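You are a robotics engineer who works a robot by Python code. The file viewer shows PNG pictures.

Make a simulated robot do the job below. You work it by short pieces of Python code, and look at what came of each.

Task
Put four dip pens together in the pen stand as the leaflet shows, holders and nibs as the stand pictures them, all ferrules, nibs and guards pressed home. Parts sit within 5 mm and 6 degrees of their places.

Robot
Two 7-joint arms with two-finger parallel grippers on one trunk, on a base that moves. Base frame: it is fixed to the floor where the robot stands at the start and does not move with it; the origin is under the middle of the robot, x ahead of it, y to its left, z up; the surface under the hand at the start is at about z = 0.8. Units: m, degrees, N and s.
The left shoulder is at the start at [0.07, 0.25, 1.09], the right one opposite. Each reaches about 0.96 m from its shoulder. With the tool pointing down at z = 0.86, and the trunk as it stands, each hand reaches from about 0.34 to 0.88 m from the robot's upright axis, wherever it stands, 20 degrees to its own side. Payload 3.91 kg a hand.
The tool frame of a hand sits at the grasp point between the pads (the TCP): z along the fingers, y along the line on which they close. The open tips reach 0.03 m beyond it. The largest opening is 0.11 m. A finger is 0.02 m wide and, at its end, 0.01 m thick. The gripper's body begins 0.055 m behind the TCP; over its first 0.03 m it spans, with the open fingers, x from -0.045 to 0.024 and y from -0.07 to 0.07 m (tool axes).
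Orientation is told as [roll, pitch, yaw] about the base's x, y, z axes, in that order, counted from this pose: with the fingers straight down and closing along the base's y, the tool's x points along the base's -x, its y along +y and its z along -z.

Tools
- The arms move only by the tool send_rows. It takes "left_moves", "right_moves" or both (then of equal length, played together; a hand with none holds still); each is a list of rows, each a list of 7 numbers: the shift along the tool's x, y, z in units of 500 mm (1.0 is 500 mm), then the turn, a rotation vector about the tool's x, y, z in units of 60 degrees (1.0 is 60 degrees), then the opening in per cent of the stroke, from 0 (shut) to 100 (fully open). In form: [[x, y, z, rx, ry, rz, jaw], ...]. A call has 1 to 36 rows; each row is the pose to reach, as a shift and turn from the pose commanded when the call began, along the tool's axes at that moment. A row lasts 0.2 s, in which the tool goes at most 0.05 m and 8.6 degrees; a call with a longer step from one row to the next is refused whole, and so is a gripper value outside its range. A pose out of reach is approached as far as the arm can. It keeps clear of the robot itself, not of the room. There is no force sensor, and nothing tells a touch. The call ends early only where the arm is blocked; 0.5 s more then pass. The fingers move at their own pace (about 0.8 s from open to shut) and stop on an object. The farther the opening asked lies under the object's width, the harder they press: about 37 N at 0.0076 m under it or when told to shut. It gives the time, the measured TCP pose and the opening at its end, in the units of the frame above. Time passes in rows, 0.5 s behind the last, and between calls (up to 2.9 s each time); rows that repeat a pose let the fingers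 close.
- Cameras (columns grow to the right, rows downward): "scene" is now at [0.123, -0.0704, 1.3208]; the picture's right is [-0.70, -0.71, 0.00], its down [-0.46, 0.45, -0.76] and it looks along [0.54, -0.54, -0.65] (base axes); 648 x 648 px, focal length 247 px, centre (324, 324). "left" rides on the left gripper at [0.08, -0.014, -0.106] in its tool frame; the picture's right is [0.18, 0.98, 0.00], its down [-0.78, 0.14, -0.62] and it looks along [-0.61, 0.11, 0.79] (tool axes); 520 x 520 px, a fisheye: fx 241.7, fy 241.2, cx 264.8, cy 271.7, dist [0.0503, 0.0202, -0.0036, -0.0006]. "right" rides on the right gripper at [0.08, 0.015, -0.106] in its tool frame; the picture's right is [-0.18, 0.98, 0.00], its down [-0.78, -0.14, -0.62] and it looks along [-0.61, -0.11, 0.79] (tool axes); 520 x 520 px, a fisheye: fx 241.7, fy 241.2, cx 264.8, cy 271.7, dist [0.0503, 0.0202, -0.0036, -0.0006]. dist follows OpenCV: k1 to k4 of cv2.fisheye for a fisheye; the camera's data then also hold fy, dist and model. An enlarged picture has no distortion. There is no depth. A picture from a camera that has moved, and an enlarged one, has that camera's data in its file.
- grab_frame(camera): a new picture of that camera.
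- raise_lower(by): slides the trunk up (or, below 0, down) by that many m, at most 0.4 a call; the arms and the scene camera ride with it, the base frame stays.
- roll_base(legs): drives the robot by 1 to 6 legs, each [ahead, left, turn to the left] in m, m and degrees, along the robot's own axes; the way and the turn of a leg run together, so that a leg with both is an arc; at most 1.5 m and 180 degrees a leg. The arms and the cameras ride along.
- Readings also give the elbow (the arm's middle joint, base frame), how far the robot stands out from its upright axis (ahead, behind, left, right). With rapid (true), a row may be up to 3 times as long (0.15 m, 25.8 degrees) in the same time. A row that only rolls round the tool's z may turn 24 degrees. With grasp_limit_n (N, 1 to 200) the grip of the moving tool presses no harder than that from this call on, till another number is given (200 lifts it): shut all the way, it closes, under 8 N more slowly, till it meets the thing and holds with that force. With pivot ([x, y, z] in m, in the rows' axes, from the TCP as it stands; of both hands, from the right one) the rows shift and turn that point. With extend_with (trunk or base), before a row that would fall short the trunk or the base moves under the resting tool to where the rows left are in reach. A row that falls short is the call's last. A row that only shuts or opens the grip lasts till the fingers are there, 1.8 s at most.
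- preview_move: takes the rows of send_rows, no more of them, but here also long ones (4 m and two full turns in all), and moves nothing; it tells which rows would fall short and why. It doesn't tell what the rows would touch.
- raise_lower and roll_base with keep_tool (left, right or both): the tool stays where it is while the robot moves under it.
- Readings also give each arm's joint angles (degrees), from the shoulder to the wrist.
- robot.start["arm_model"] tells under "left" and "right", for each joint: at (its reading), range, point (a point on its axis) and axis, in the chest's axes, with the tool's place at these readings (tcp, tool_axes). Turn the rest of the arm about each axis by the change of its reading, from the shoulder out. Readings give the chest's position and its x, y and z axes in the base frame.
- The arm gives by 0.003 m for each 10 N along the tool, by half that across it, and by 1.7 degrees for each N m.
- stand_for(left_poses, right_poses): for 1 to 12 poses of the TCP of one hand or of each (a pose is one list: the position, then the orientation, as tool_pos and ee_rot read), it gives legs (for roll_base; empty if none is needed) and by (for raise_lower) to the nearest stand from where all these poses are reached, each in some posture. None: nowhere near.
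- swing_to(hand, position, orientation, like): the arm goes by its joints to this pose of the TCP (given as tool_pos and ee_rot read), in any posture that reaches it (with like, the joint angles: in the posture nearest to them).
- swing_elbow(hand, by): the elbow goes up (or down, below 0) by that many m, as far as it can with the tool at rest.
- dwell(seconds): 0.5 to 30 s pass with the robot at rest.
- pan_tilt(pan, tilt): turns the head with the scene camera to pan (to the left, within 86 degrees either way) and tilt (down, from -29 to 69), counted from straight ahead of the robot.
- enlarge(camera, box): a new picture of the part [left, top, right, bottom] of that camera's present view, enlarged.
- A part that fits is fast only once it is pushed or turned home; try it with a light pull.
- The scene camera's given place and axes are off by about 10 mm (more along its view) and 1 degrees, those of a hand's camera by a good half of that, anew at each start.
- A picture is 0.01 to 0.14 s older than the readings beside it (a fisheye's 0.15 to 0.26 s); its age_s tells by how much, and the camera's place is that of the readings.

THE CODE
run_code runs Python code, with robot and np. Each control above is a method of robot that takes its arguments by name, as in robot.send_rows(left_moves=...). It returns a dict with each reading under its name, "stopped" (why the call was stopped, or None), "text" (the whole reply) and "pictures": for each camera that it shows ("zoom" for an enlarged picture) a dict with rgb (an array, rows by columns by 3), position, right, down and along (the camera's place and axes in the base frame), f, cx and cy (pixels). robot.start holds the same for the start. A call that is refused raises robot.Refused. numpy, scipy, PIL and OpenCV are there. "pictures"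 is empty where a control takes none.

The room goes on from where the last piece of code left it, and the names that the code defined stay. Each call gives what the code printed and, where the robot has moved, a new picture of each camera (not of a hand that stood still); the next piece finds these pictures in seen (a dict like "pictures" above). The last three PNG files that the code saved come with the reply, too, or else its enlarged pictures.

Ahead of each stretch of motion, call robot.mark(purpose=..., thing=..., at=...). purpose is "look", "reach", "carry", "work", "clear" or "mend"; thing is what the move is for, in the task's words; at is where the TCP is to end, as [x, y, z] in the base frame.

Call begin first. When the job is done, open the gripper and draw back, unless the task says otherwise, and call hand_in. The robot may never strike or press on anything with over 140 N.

Request:
begin()

```text
The code runs in /workdir/runs/start0.
t: 0.0
left_tool_pos: [0.4943, -0.0752, 1.1035]
left_ee_rot: [0.0, 0.2, 0.0]
left_opening: 0.11
left_joint angles: [102.3, 6.7, -73.4, 90.8, -77.1, 107.4, -92.1]
left_elbow: [0.4577, 0.2791, 1.1781]
right_tool_pos: [0.4148, -0.5525, 1.1164]
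right_ee_rot: [0.1, 0.1, 0.0]
right_opening: 0.1101
right_joint angles: [13.7, 111.3, 2.0, 104.4, 114.5, -99.8, 14.4]
right_elbow: [0.056, -0.6189, 1.2344]
trunk travel left (down, up): [-0.525, 0.415]
robot x, y, heading: [0.0013, -0.0003, -0.2]
stands out: [0.546, 0.29, 0.344, 0.702]
chest position: [0.0023, -0.0022, 1.0906]
chest axes: [[1.0, 0.0, -0.0031], [0.0, 1.0, 0.0021], [0.0031, -0.0021, 1.0]]
head pan, tilt: [-44.5, 40.0]
at 0 s; pictures: scene, right, left
```

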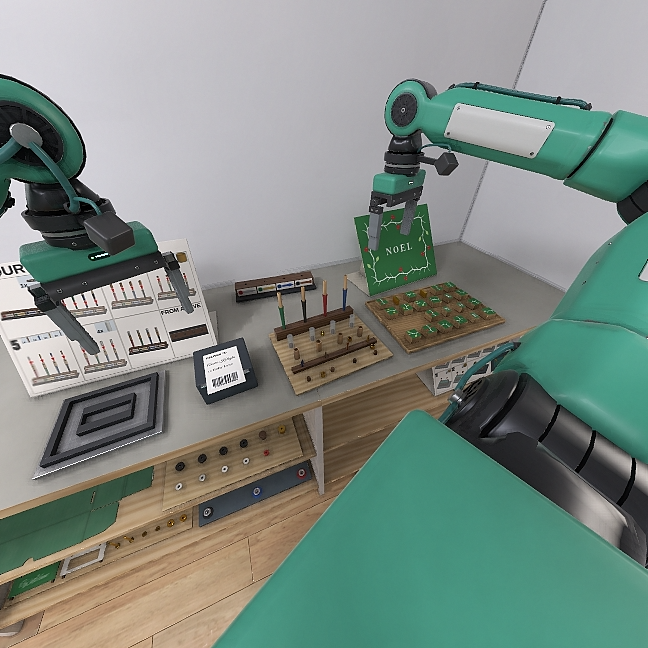

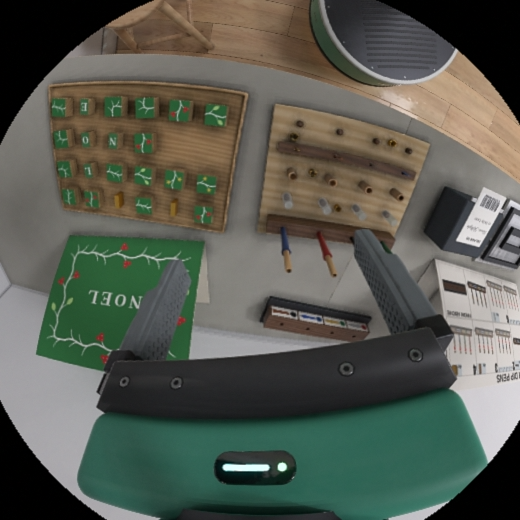

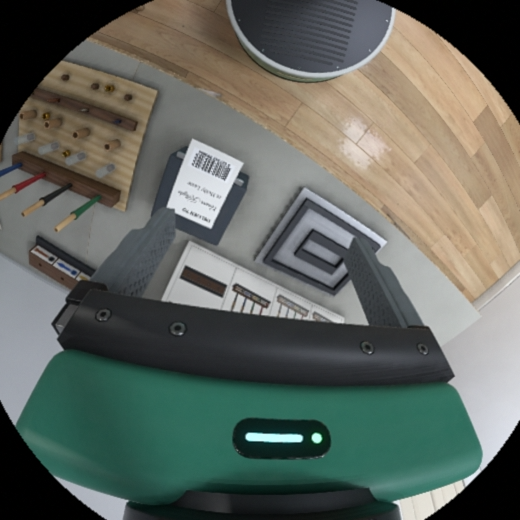

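```python
from PIL import Image
print(robot.start.keys())
def save(p,name): Image.fromarray(p['rgb']).save(name)
def zoom(cam,box,name):
    r=robot.enlarge(camera=cam,box=box); p=r['pictures']['zoom']; save(p,name); return p
z1=zoom('scene',[0,230,220,410],'z1.png')
z2=zoom('scene',[260,260,400,400],'z2.png')
z3=zoom('scene',[225,245,325,325],'z3.png')
print({k:v for k,v in z1.items() if k!='rgb'},z1['rgb'].shape)
print(robot.start['arm_model'])
```

```text
dict_keys(['stopped', 'text', 't', 'left_tool_pos', 'left_ee_rot', 'left_opening', 'left_joint angles', 'left_elbow', 'right_tool_pos', 'right_ee_rot', 'right_opening', 'right_joint angles', 'right_elbow', 'trunk travel left (down, up)', 'robot x, y, heading', 'stands out', 'chest position', 'chest axes', 'head pan, tilt', 'pictures', 'arm_model'])
{'position': array([ 0.123 , -0.0704,  1.3208]), 'right': array([-7.009e-01, -7.133e-01,  7.000e-04]), 'down': array([-0.4606,  0.4519, -0.764 ]), 'along': array([ 0.5446, -0.5358, -0.6453]), 'f': 727.6, 'cx': 954.3, 'cy': 335.8, 'age_s': 0.024} (648, 648, 3)
{'left': {'at': [102.25, 6.74, -73.42, 90.85, -77.09, 107.37, -92.15], 'range': [[-66.0, 170.0], [-23.0, 147.0], [-147.0, 147.0], [2.0, 144.0], [-164.0, 164.0], [-115.0, 115.0], [-172.0, 172.0]], 'point': [[0.0666, 0.1767, 0.0002], [0.0666, 0.2523, 0.0], [0.183, 0.2664, 0.0256], [0.4555, 0.2804, 0.0915], [0.479, 0.1696, 0.1316], [0.4875, -0.0701, 0.2075], [0.4878, -0.0703, 0.1525]], 'axis': [[0.0, -1.0, 0.0021], [-0.2152, 0.002, 0.9766], [-0.9698, -0.1178, -0.2135], [0.239, -0.2853, -0.9282], [-0.0341, 0.9528, -0.3017], [0.9993, 0.0374, 0.0051], [-0.0052, 0.0031, 1.0]], 'slides': [False, False, False, False, False, False, False], 'tcp': [0.4885, -0.0707, 0.0175], 'tool_axes': [[-1.0, 0.0001, -0.0052], [0.0001, 1.0, -0.0031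], [0.0052, -0.0031, -1.0]]}, 'right': {'at': [13.73, 111.34, 2.03, 104.43, 114.47, -99.83, 14.37], 'range': [[-66.0, 170.0], [-23.0, 147.0], [-147.0, 147.0], [2.0, 144.0], [-164.0, 164.0], [-115.0, 115.0], [-172.0, 172.0]], 'point': [[0.0666, -0.1721, 0.0009], [0.0666, -0.2477, 0.0011], [0.0561, -0.3594, 0.0437], [0.0509, -0.6198, 0.1486], [0.1669, -0.6087, 0.1775], [0.4068, -0.5471, 0.2215], [0.4071, -0.5472, 0.1665]], 'axis': [[0.0, -1.0, 0.0021], [-0.9707, -0.0005, -0.2403], [-0.0874, -0.9307, 0.3552], [-0.258, 0.3655, 0.8943], [0.9536, 0.245, 0.175], [0.2481, -0.9687, 0.0044], [0.0052, -0.0032, -1.0]], 'slides': [False, False, False, False, False, False, False], 'tcp': [0.4078, -0.5477, 0.0315], 'tool_axes': [[-1.0, 0.0001, -0.0052], [0.0002, 1.0, -0.0032], [0.0052, -0.0032, -1.0]]}}
at 0 s; pictures: z1.png, z2.png, z3.png
```

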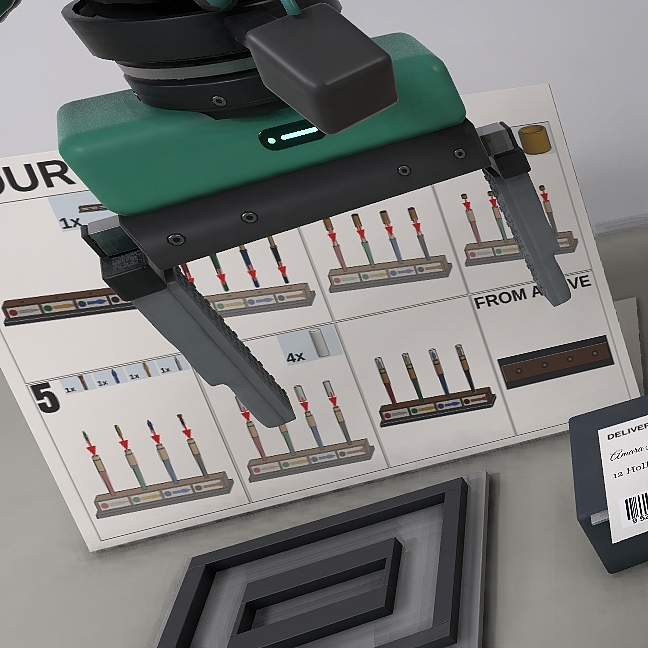

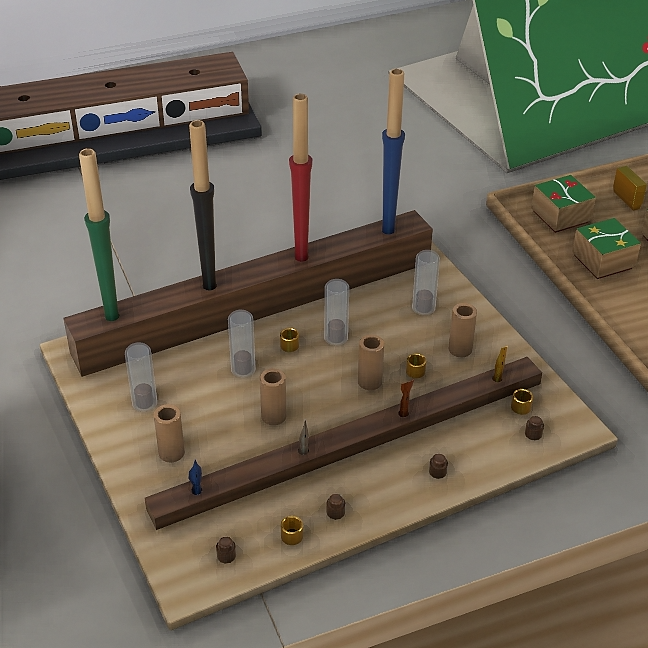

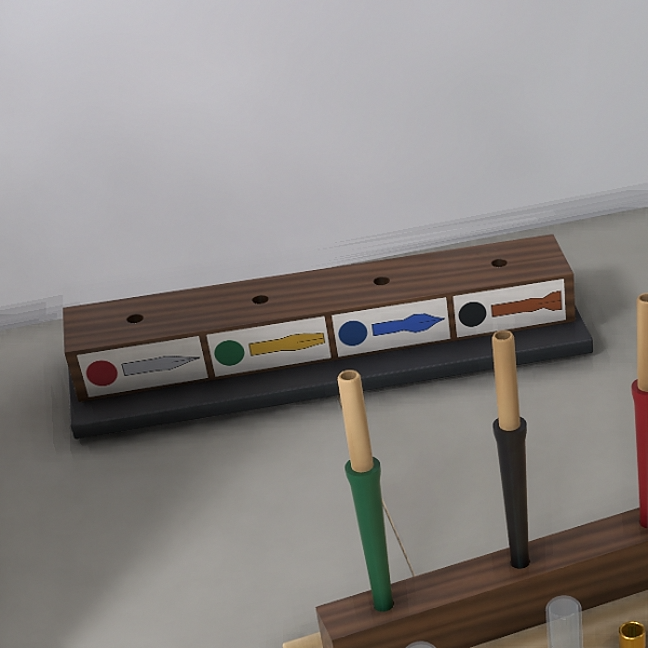

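```python
z1=zoom('right',[410,250,520,400],'z1.png')
z2=zoom('left',[150,225,360,345],'z2.png')
z3=zoom('right',[255,90,440,290],'z3.png')
for z in (z1,z2,z3):print({k:v for k,v in z.items() if k!='rgb'},z['rgb'].shape)
```

```text
{'position': array([ 0.335 , -0.5373,  1.2212]), 'right': array([1.777e-01, 9.841e-01, 2.000e-04]), 'down': array([ 0.7772, -0.1405,  0.6134]), 'along': array([ 0.6037, -0.1089, -0.7897]), 'f': 492.8, 'cx': -330.5, 'cy': 77.8, 'age_s': 0.172} (520, 520, 3)
{'position': array([ 0.4147, -0.0885,  1.209 ]), 'right': array([-0.1779,  0.984 ,  0.0013]), 'down': array([0.7769, 0.1397, 0.614 ]), 'along': array([ 0.604 ,  0.1103, -0.7893]), 'f': 550.4, 'cx': 286.8, 'cy': 225.4, 'age_s': 0.174} (520, 520, 3)
{'position': array([ 0.335 , -0.5373,  1.2212]), 'right': array([1.777e-01, 9.841e-01, 2.000e-04]), 'down': array([ 0.7772, -0.1405,  0.6134]), 'along': array([ 0.6037, -0.1089, -0.7897]), 'f': 444.5, 'cx': 39.4, 'cy': 480.3, 'age_s': 0.172} (520, 520, 3)
at 0 s; pictures: z1.png, z2.png, z3.png
```

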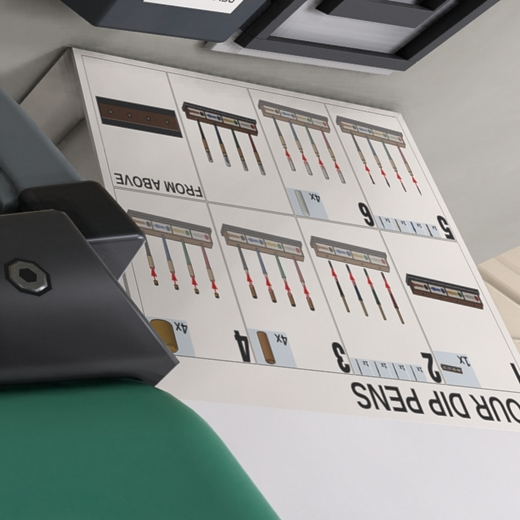

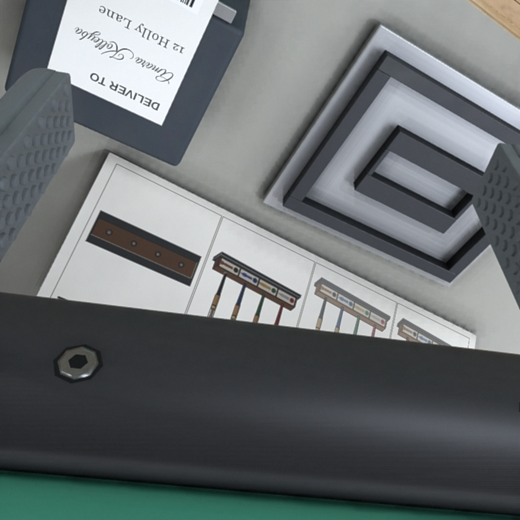

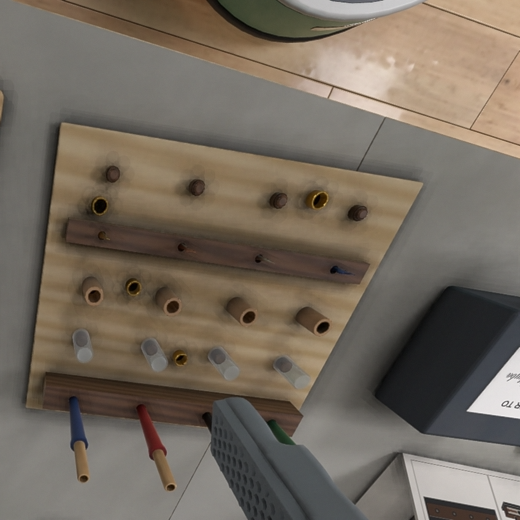

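```python
def zoomrot(cam,box,name,k=2,sc=2):
    r=robot.enlarge(camera=cam,box=box); p=r['pictures']['zoom']
    im=Image.fromarray(np.rot90(p['rgb'],k).copy()); im=im.resize((im.width*sc,im.height*sc),Image.LANCZOS); im.save(name); return p
z1=zoomrot('right',[445,305,520,380],'z1.png')
z2=zoomrot('scene',[0,315,110,405],'z2.png',0)
z3=zoomrot('scene',[95,250,205,360],'z3.png',0)
```

```text
at 0 s; pictures: z1.png, z2.png, z3.png
```

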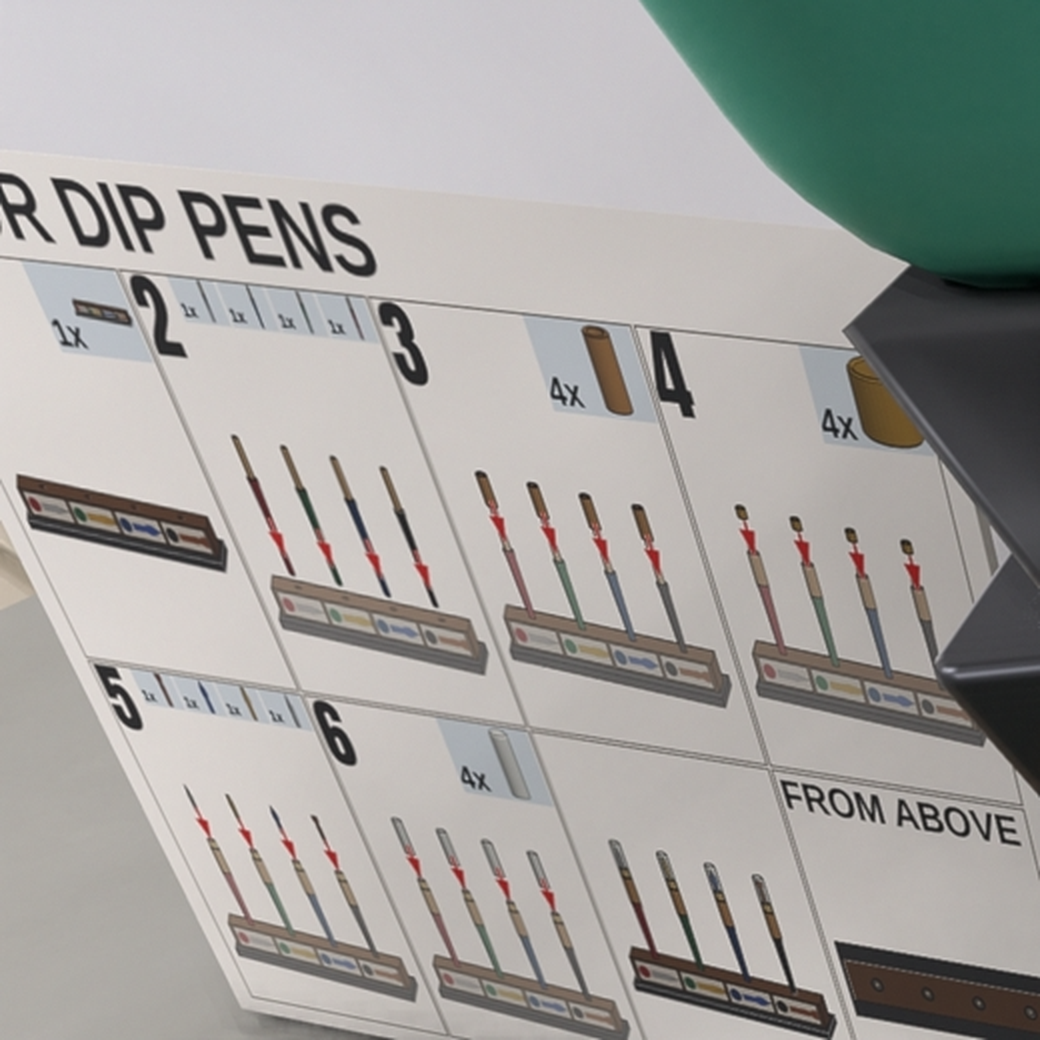

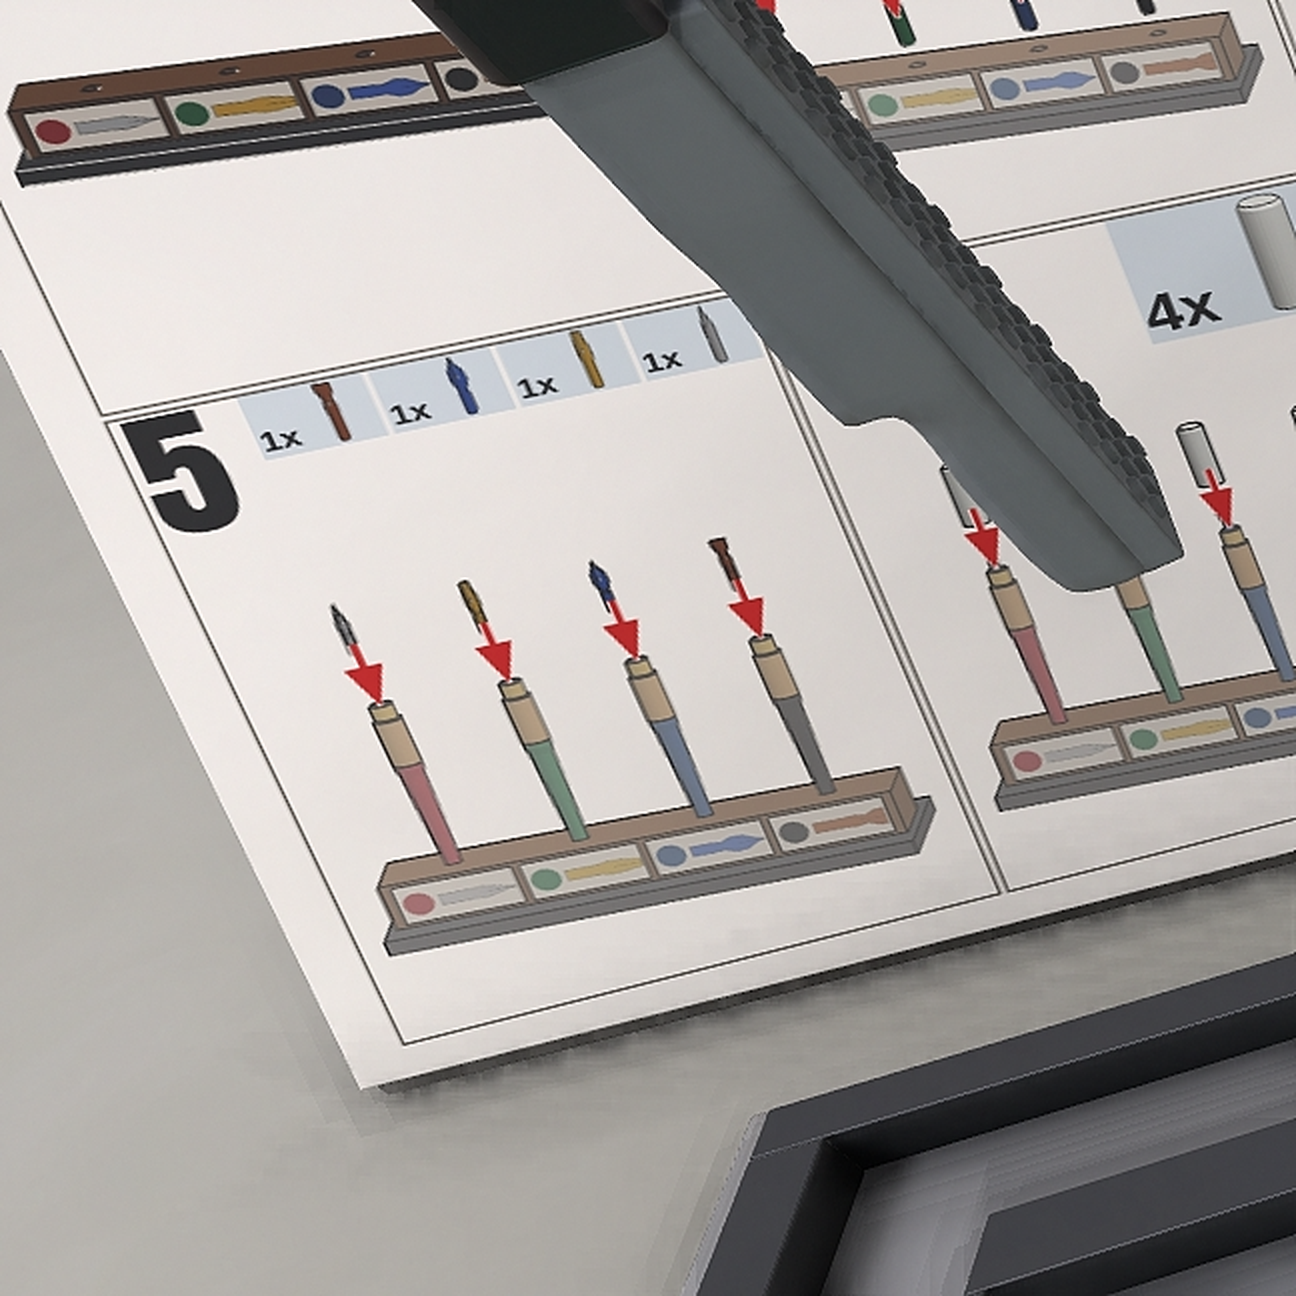

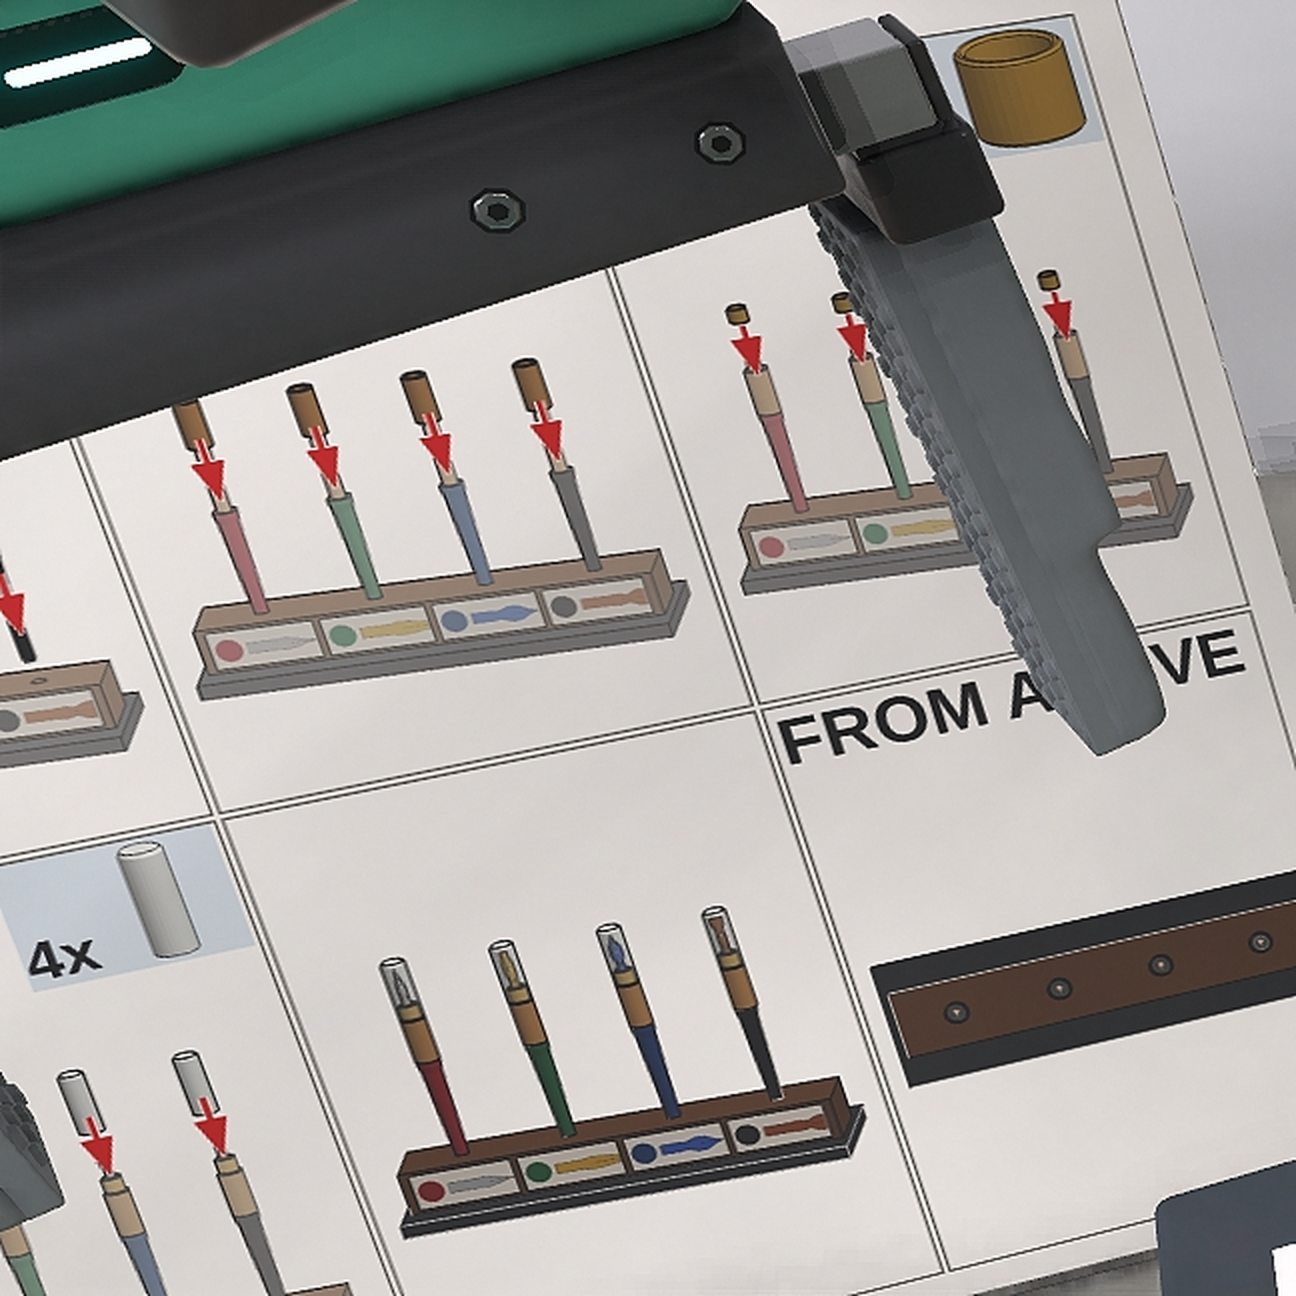

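```python
z1=zoomrot('scene',[125,318,215,362],'z1.png',0)
z2=zoomrot('scene',[275,325,335,395],'z2.png',0)
z3=zoomrot('scene',[325,310,395,380],'z3.png',0)
```

```text
at 0 s; pictures: z1.png, z2.png, z3.png
```

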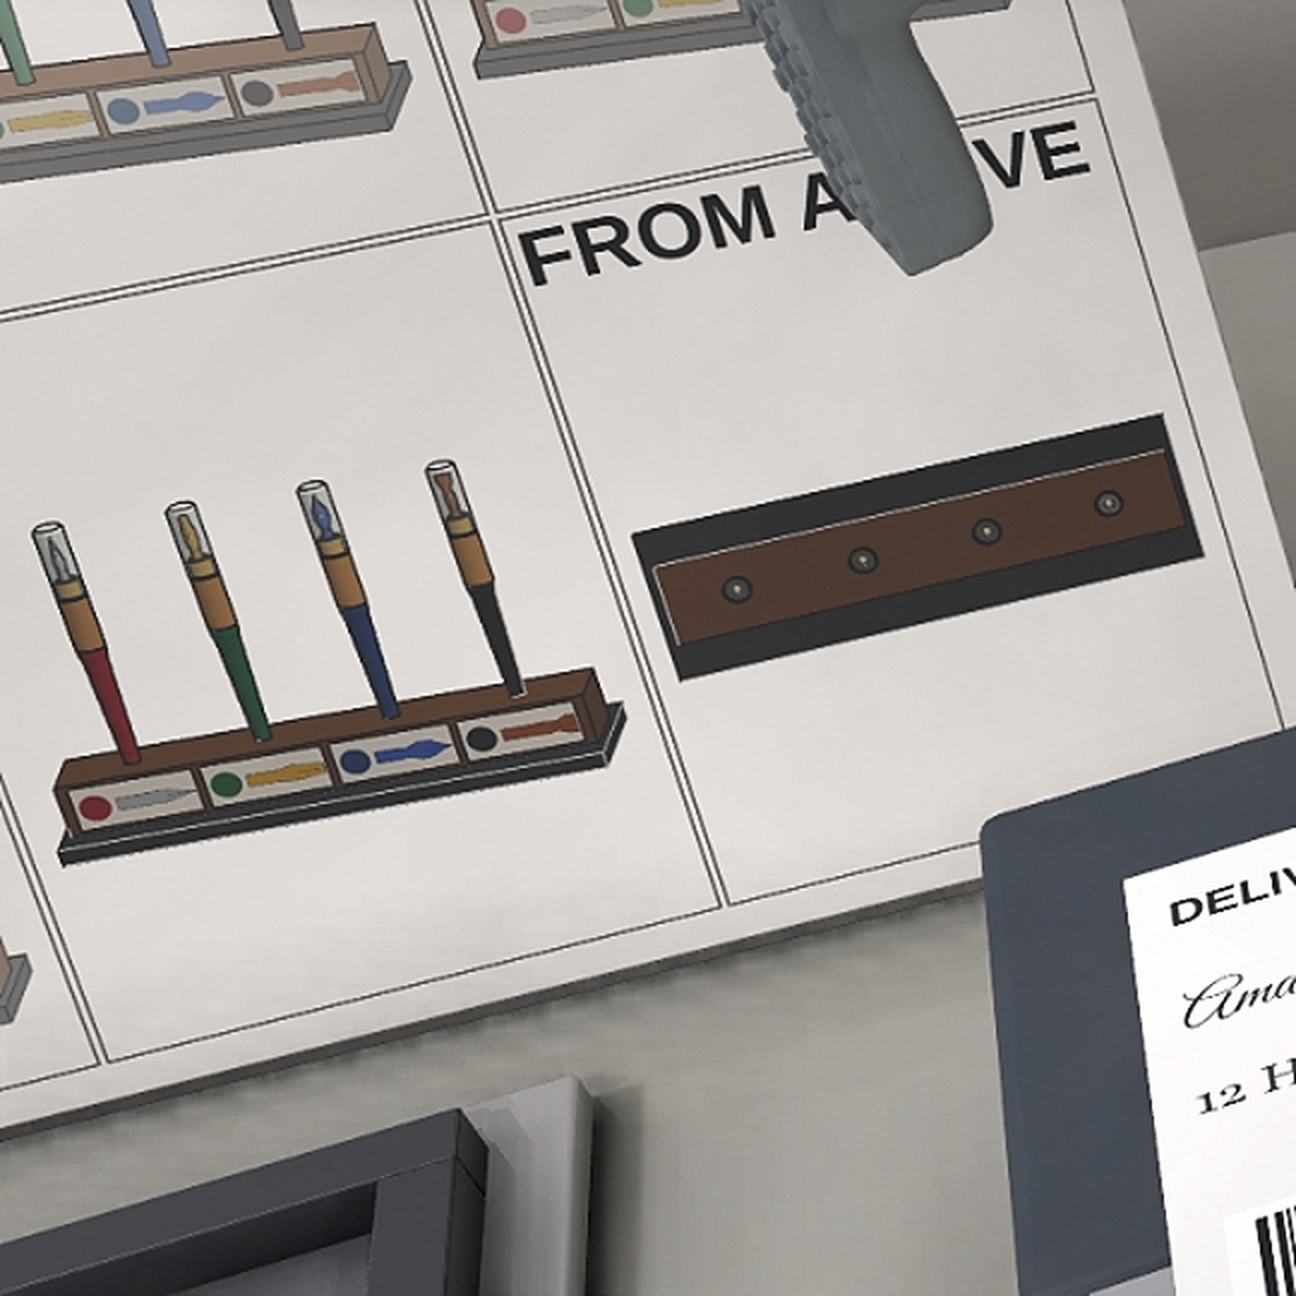

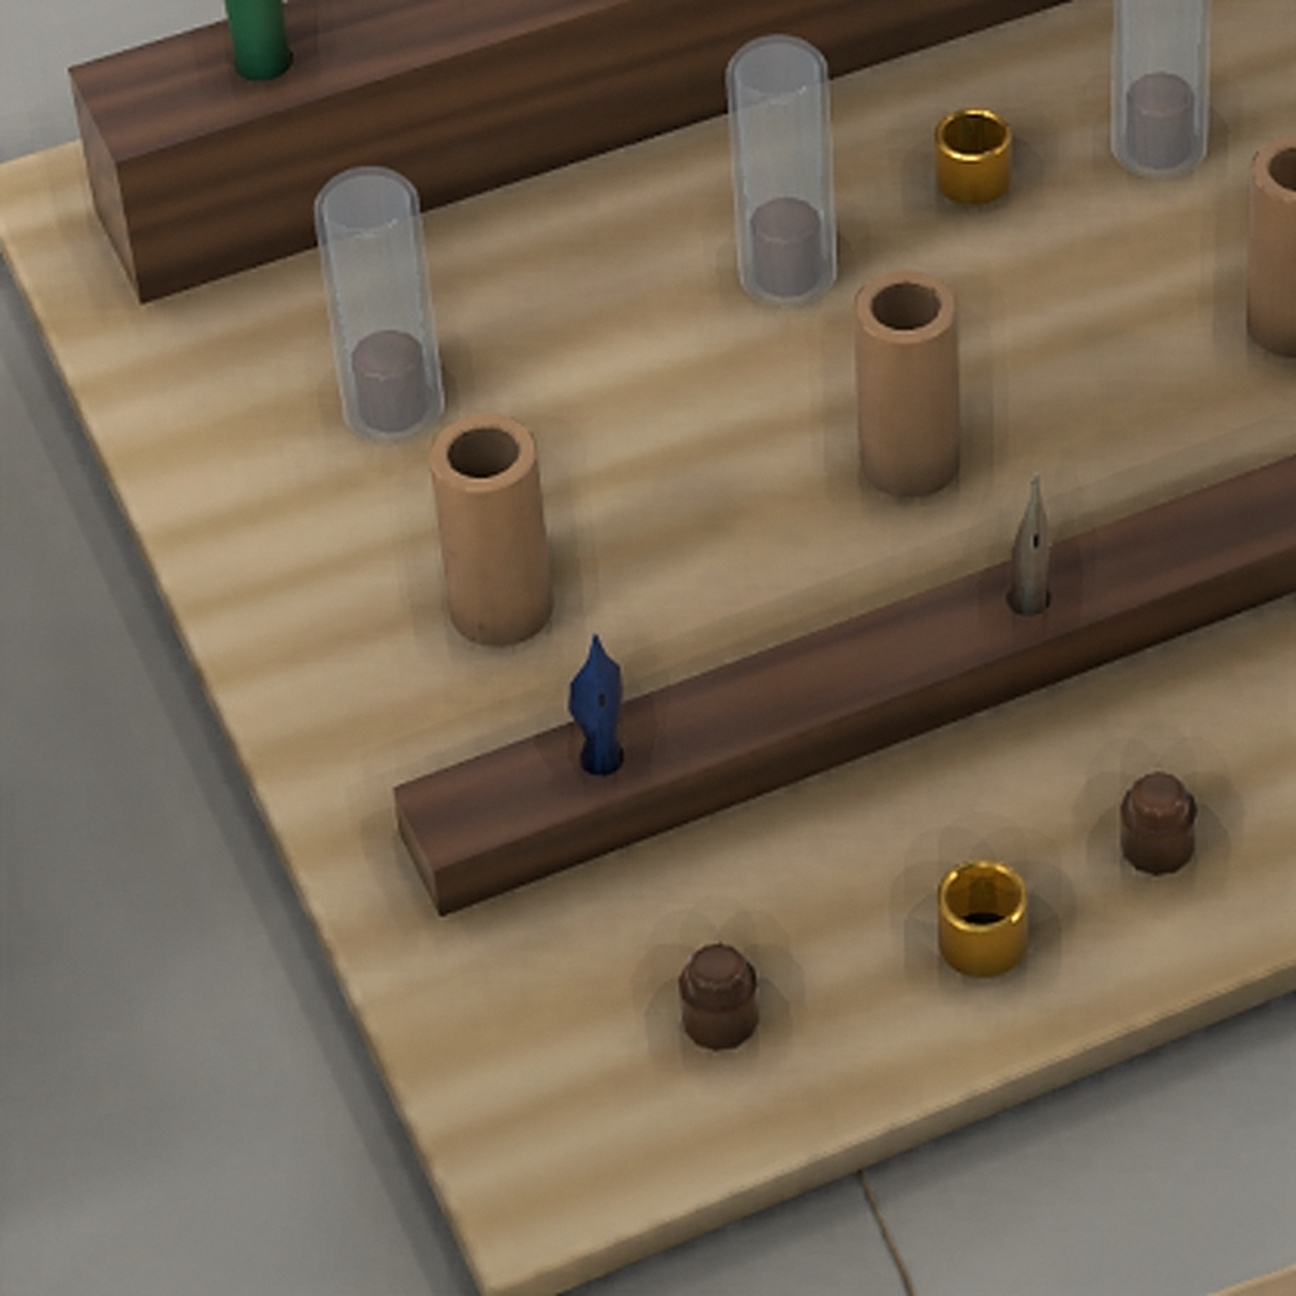

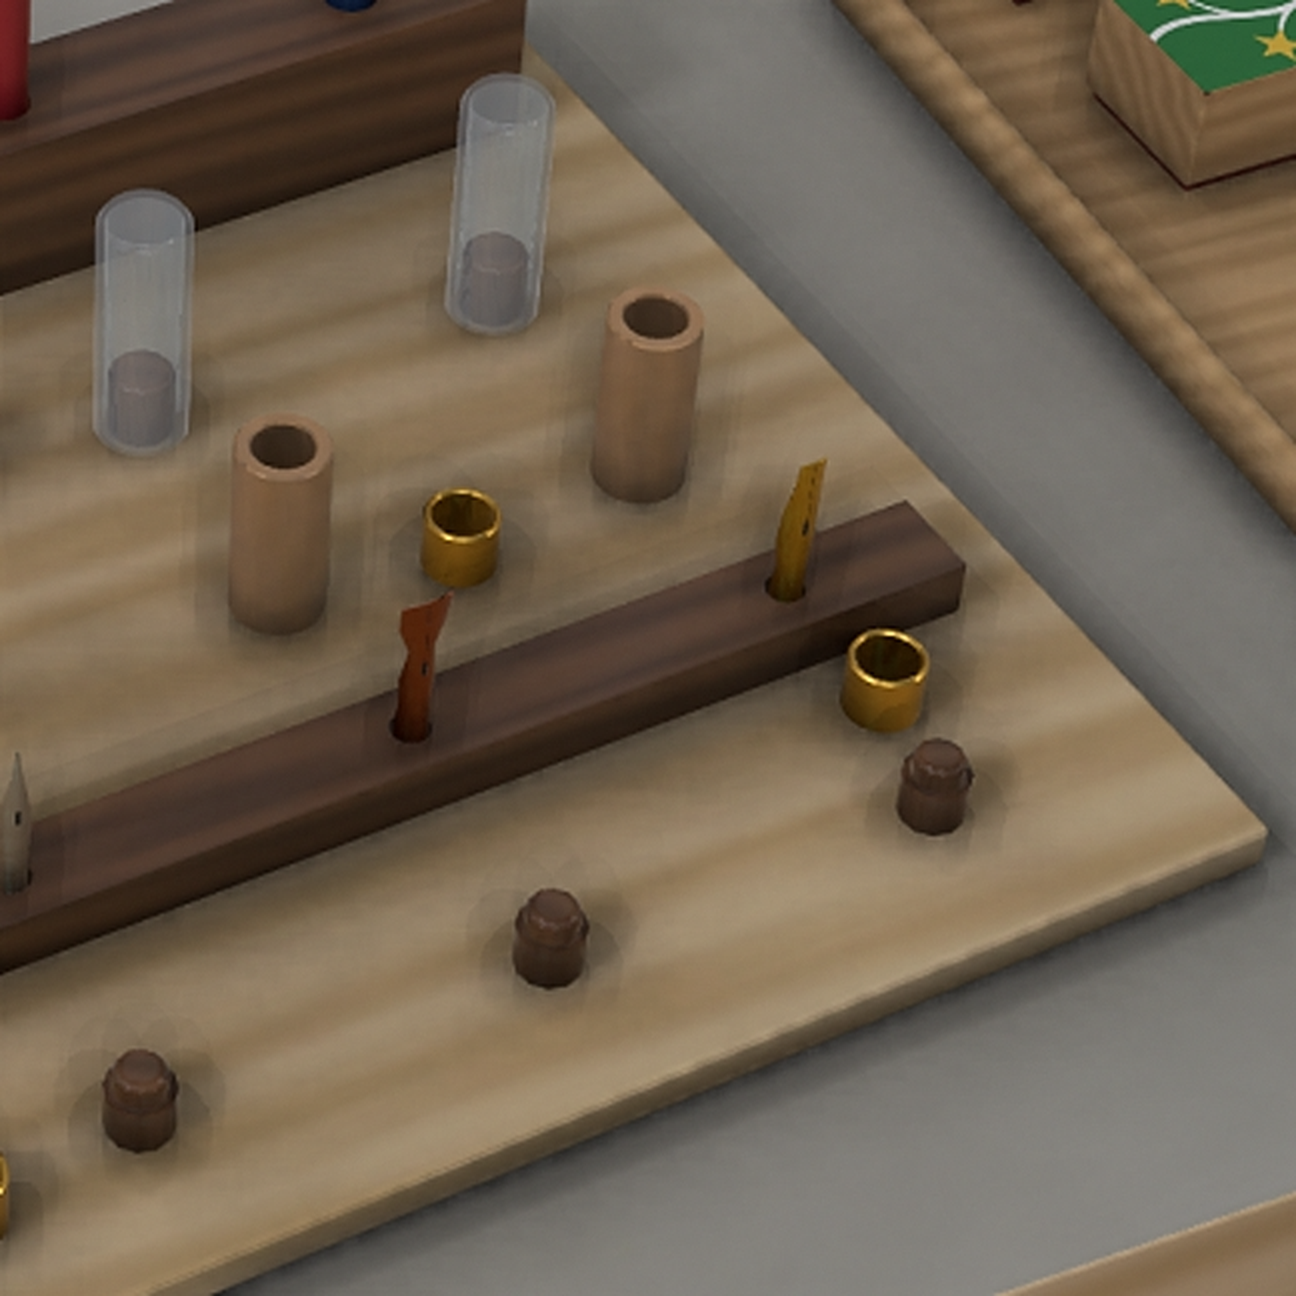

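```python
from scipy.spatial.transform import Rotation as Rot
from scipy.optimize import least_squares
import cv2, pickle
np.set_printoptions(precision=4,suppress=True,linewidth=160)
def ray(p,u,v):
    d=p['right']*(u-p['cx'])/p['f']+p['down']*(v-p['cy'])/p['f']+p['along']
    return np.array(p['position']),d/np.linalg.norm(d)
def tri(rays):
    A=np.zeros((3,3));b=np.zeros(3)
    for o,d in rays:
        M=np.eye(3)-np.outer(d,d);A+=M;b+=M@o
    x=np.linalg.solve(A,b)
    return x,[np.linalg.norm(np.cross(x-o,d)) for o,d in rays]
def atz(p,u,v,z):
    o,d=ray(p,u,v);return o+d*(z-o[2])/d[2]
S=zoom('scene',[260,260,400,400],'a.png')
Rr=zoom('right',[255,90,440,290],'b.png')
L=zoom('left',[0,50,170,300],'c.png')
print({k:v for k,v in L.items() if k!='rgb'})
pts={'hblue':((396,72),(83,477)),'hred':((301,98),(170,485)),'g4':((464,310),(94,297)),'g3':((371,343),(173,306)),'g2':((273,377),(249,317)),'g1':((168,414),(323,327)),
'f4':((522,395),(100,206)),'f3':((416,359),(134,287)),'f2':((289,334),(181,359)),'f1':((291,524),(319,200)),'cFR':((617,437),(62,123)),'cFL':((168,623),(423,182))}
for k,(a,b) in pts.items():
    print(k,*tri([ray(S,*a),ray(Rr,*b)]))
print({k:v for k,v in robot.start['pictures']['right'].items() if k!='rgb'})
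```

```text
{'position': array([ 0.4147, -0.0885,  1.209 ]), 'right': array([-0.1779,  0.984 ,  0.0013]), 'down': array([0.7769, 0.1397, 0.614 ]), 'along': array([ 0.604 ,  0.1103, -0.7893]), 'f': 224.0, 'cx': 480.1, 'cy': 480.1, 'age_s': 0.174}
hblue [ 0.518  -0.5411  0.982 ] [np.float64(0.0018457554932955376), np.float64(0.0018457554932954571)]
hred [ 0.5389 -0.4824  0.979 ] [np.float64(0.0011305526161361347), np.float64(0.0011305526161360597)]
g4 [ 0.4346 -0.5151  0.8622] [np.float64(0.005478422380591331), np.float64(0.005478422380591321)]
g3 [ 0.4542 -0.4542  0.8605] [np.float64(0.004120533292742724), np.float64(0.004120533292742724)]
g2 [ 0.4748 -0.3937  0.859 ] [np.float64(0.0035637003964145977), np.float64(0.003563700396414667)]
g1 [ 0.4952 -0.3326  0.8572] [np.float64(0.002915110217643775), np.float64(0.0029151102176438637)]
f4 [ 0.3782 -0.5027  0.8371] [np.float64(0.005971739803987926), np.float64(0.005971739803987926)]
f3 [ 0.4403 -0.4805  0.8393] [np.float64(0.004486222213351512), np.float64(0.004486222213351617)]
f2 [ 0.5104 -0.4416  0.8391] [np.float64(0.0033061284271645674), np.float64(0.003306128427164483)]
f1 [ 0.4062 -0.341   0.8322] [np.float64(0.0035212967143170336), np.float64(0.0035212967143168853)]
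cFR [ 0.3247 -0.5234  0.8256] [np.float64(0.007150653085987239), np.float64(0.00715065308598722)]
cFL [ 0.4112 -0.2596  0.8194] [np.float64(0.0026630331481397483), np.float64(0.002663033148139794)]
{'position': array([ 0.335 , -0.5373,  1.2212]), 'right': array([0.1777, 0.9841, 0.0002]), 'down': array([ 0.7772, -0.1405,  0.6134]), 'along': array([ 0.6037, -0.1089, -0.7897]), 'f': 241.7, 'cx': 264.8, 'cy': 271.7, 'fy': 241.2, 'dist': array([ 0.0503,  0.0202, -0.0036, -0.0006]), 'model': 'fisheye', 'age_s': 0.172}
at 0 s; pictures: a.png, b.png, c.png
```

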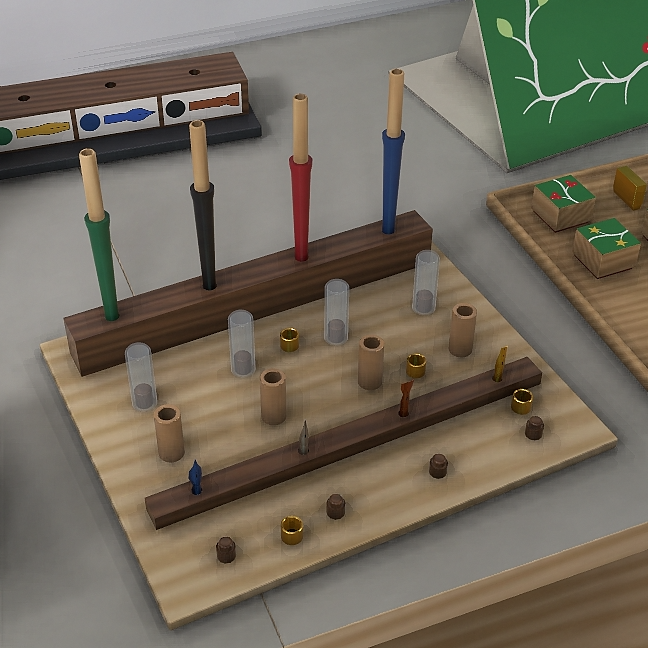

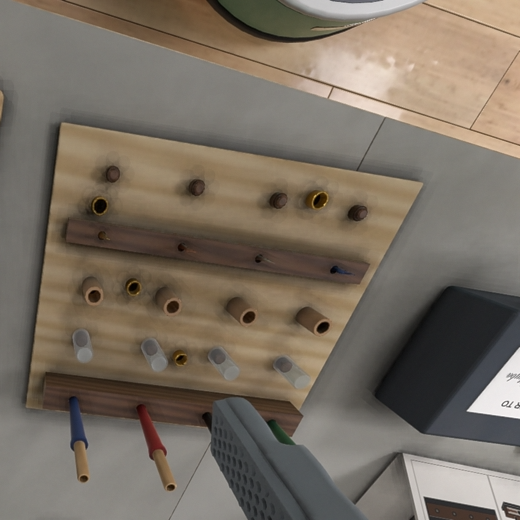

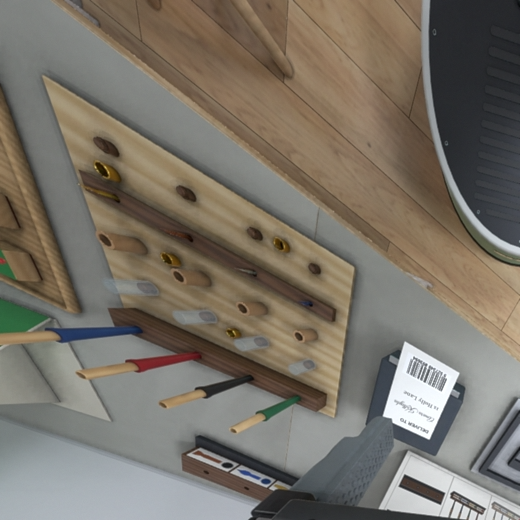

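```python
import os
os.makedirs('st',exist_ok=True)
DB={}
def cam_meta(p): return {k:(np.array(v) if isinstance(v,(list,np.ndarray)) else v) for k,v in p.items() if k!='rgb'}
def proj(p,X):
    X=np.atleast_2d(X)-p['position']
    x=X@p['right'];y=X@p['down'];z=X@p['along']
    if p.get('model')=='fisheye':
        r=np.hypot(x,y);th=np.arctan2(r,z);k=p['dist']
        td=th*(1+k[0]*th**2+k[1]*th**4+k[2]*th**6+k[3]*th**8)
        return np.c_[p['cx']+p['f']*td*x/r,p['cy']+p['fy']*td*y/r]
    return np.c_[p['cx']+p['f']*x/z,p['cy']+p['f']*y/z]
def grab(cam): return robot.grab_frame(camera=cam)['pictures'][cam]
def zbox(cam,box,key=None):
    r=robot.enlarge(camera=cam,box=[float(b) for b in box]); p=r['pictures']['zoom']; p['cam']=cam
    if key: DB[key]=p
    return p
def show(p,name,sc=2,rot=False):
    a=p['rgb'] if isinstance(p,dict) else p
    if rot:a=np.rot90(a,2).copy()
    im=Image.fromarray(a);im.resize((int(im.width*sc),int(im.height*sc)),Image.BICUBIC).save(name)
r=robot.enlarge(camera='scene',box=[222,240,330,348]);print(r.keys(),r['text'])
p=zbox('scene',[222,240,330,348],'s0_stand');show(p,'z1.png')
p=zbox('scene',[272,268,380,376],'s0_hold');show(p,'z2.png')
p=zbox('scene',[280,296,388,404],'s0_tray')
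p=zbox('right',[255,280,375,345],'r0_stand');show(p,'z3.png')
```

```text
dict_keys(['stopped', 'text', '6.00 times; it has an f, cx and cy of its own', 'pictures']) 6.00 times; it has an f, cx and cy of its own
at 0 s; pictures: z1.png, z2.png, z3.png
```

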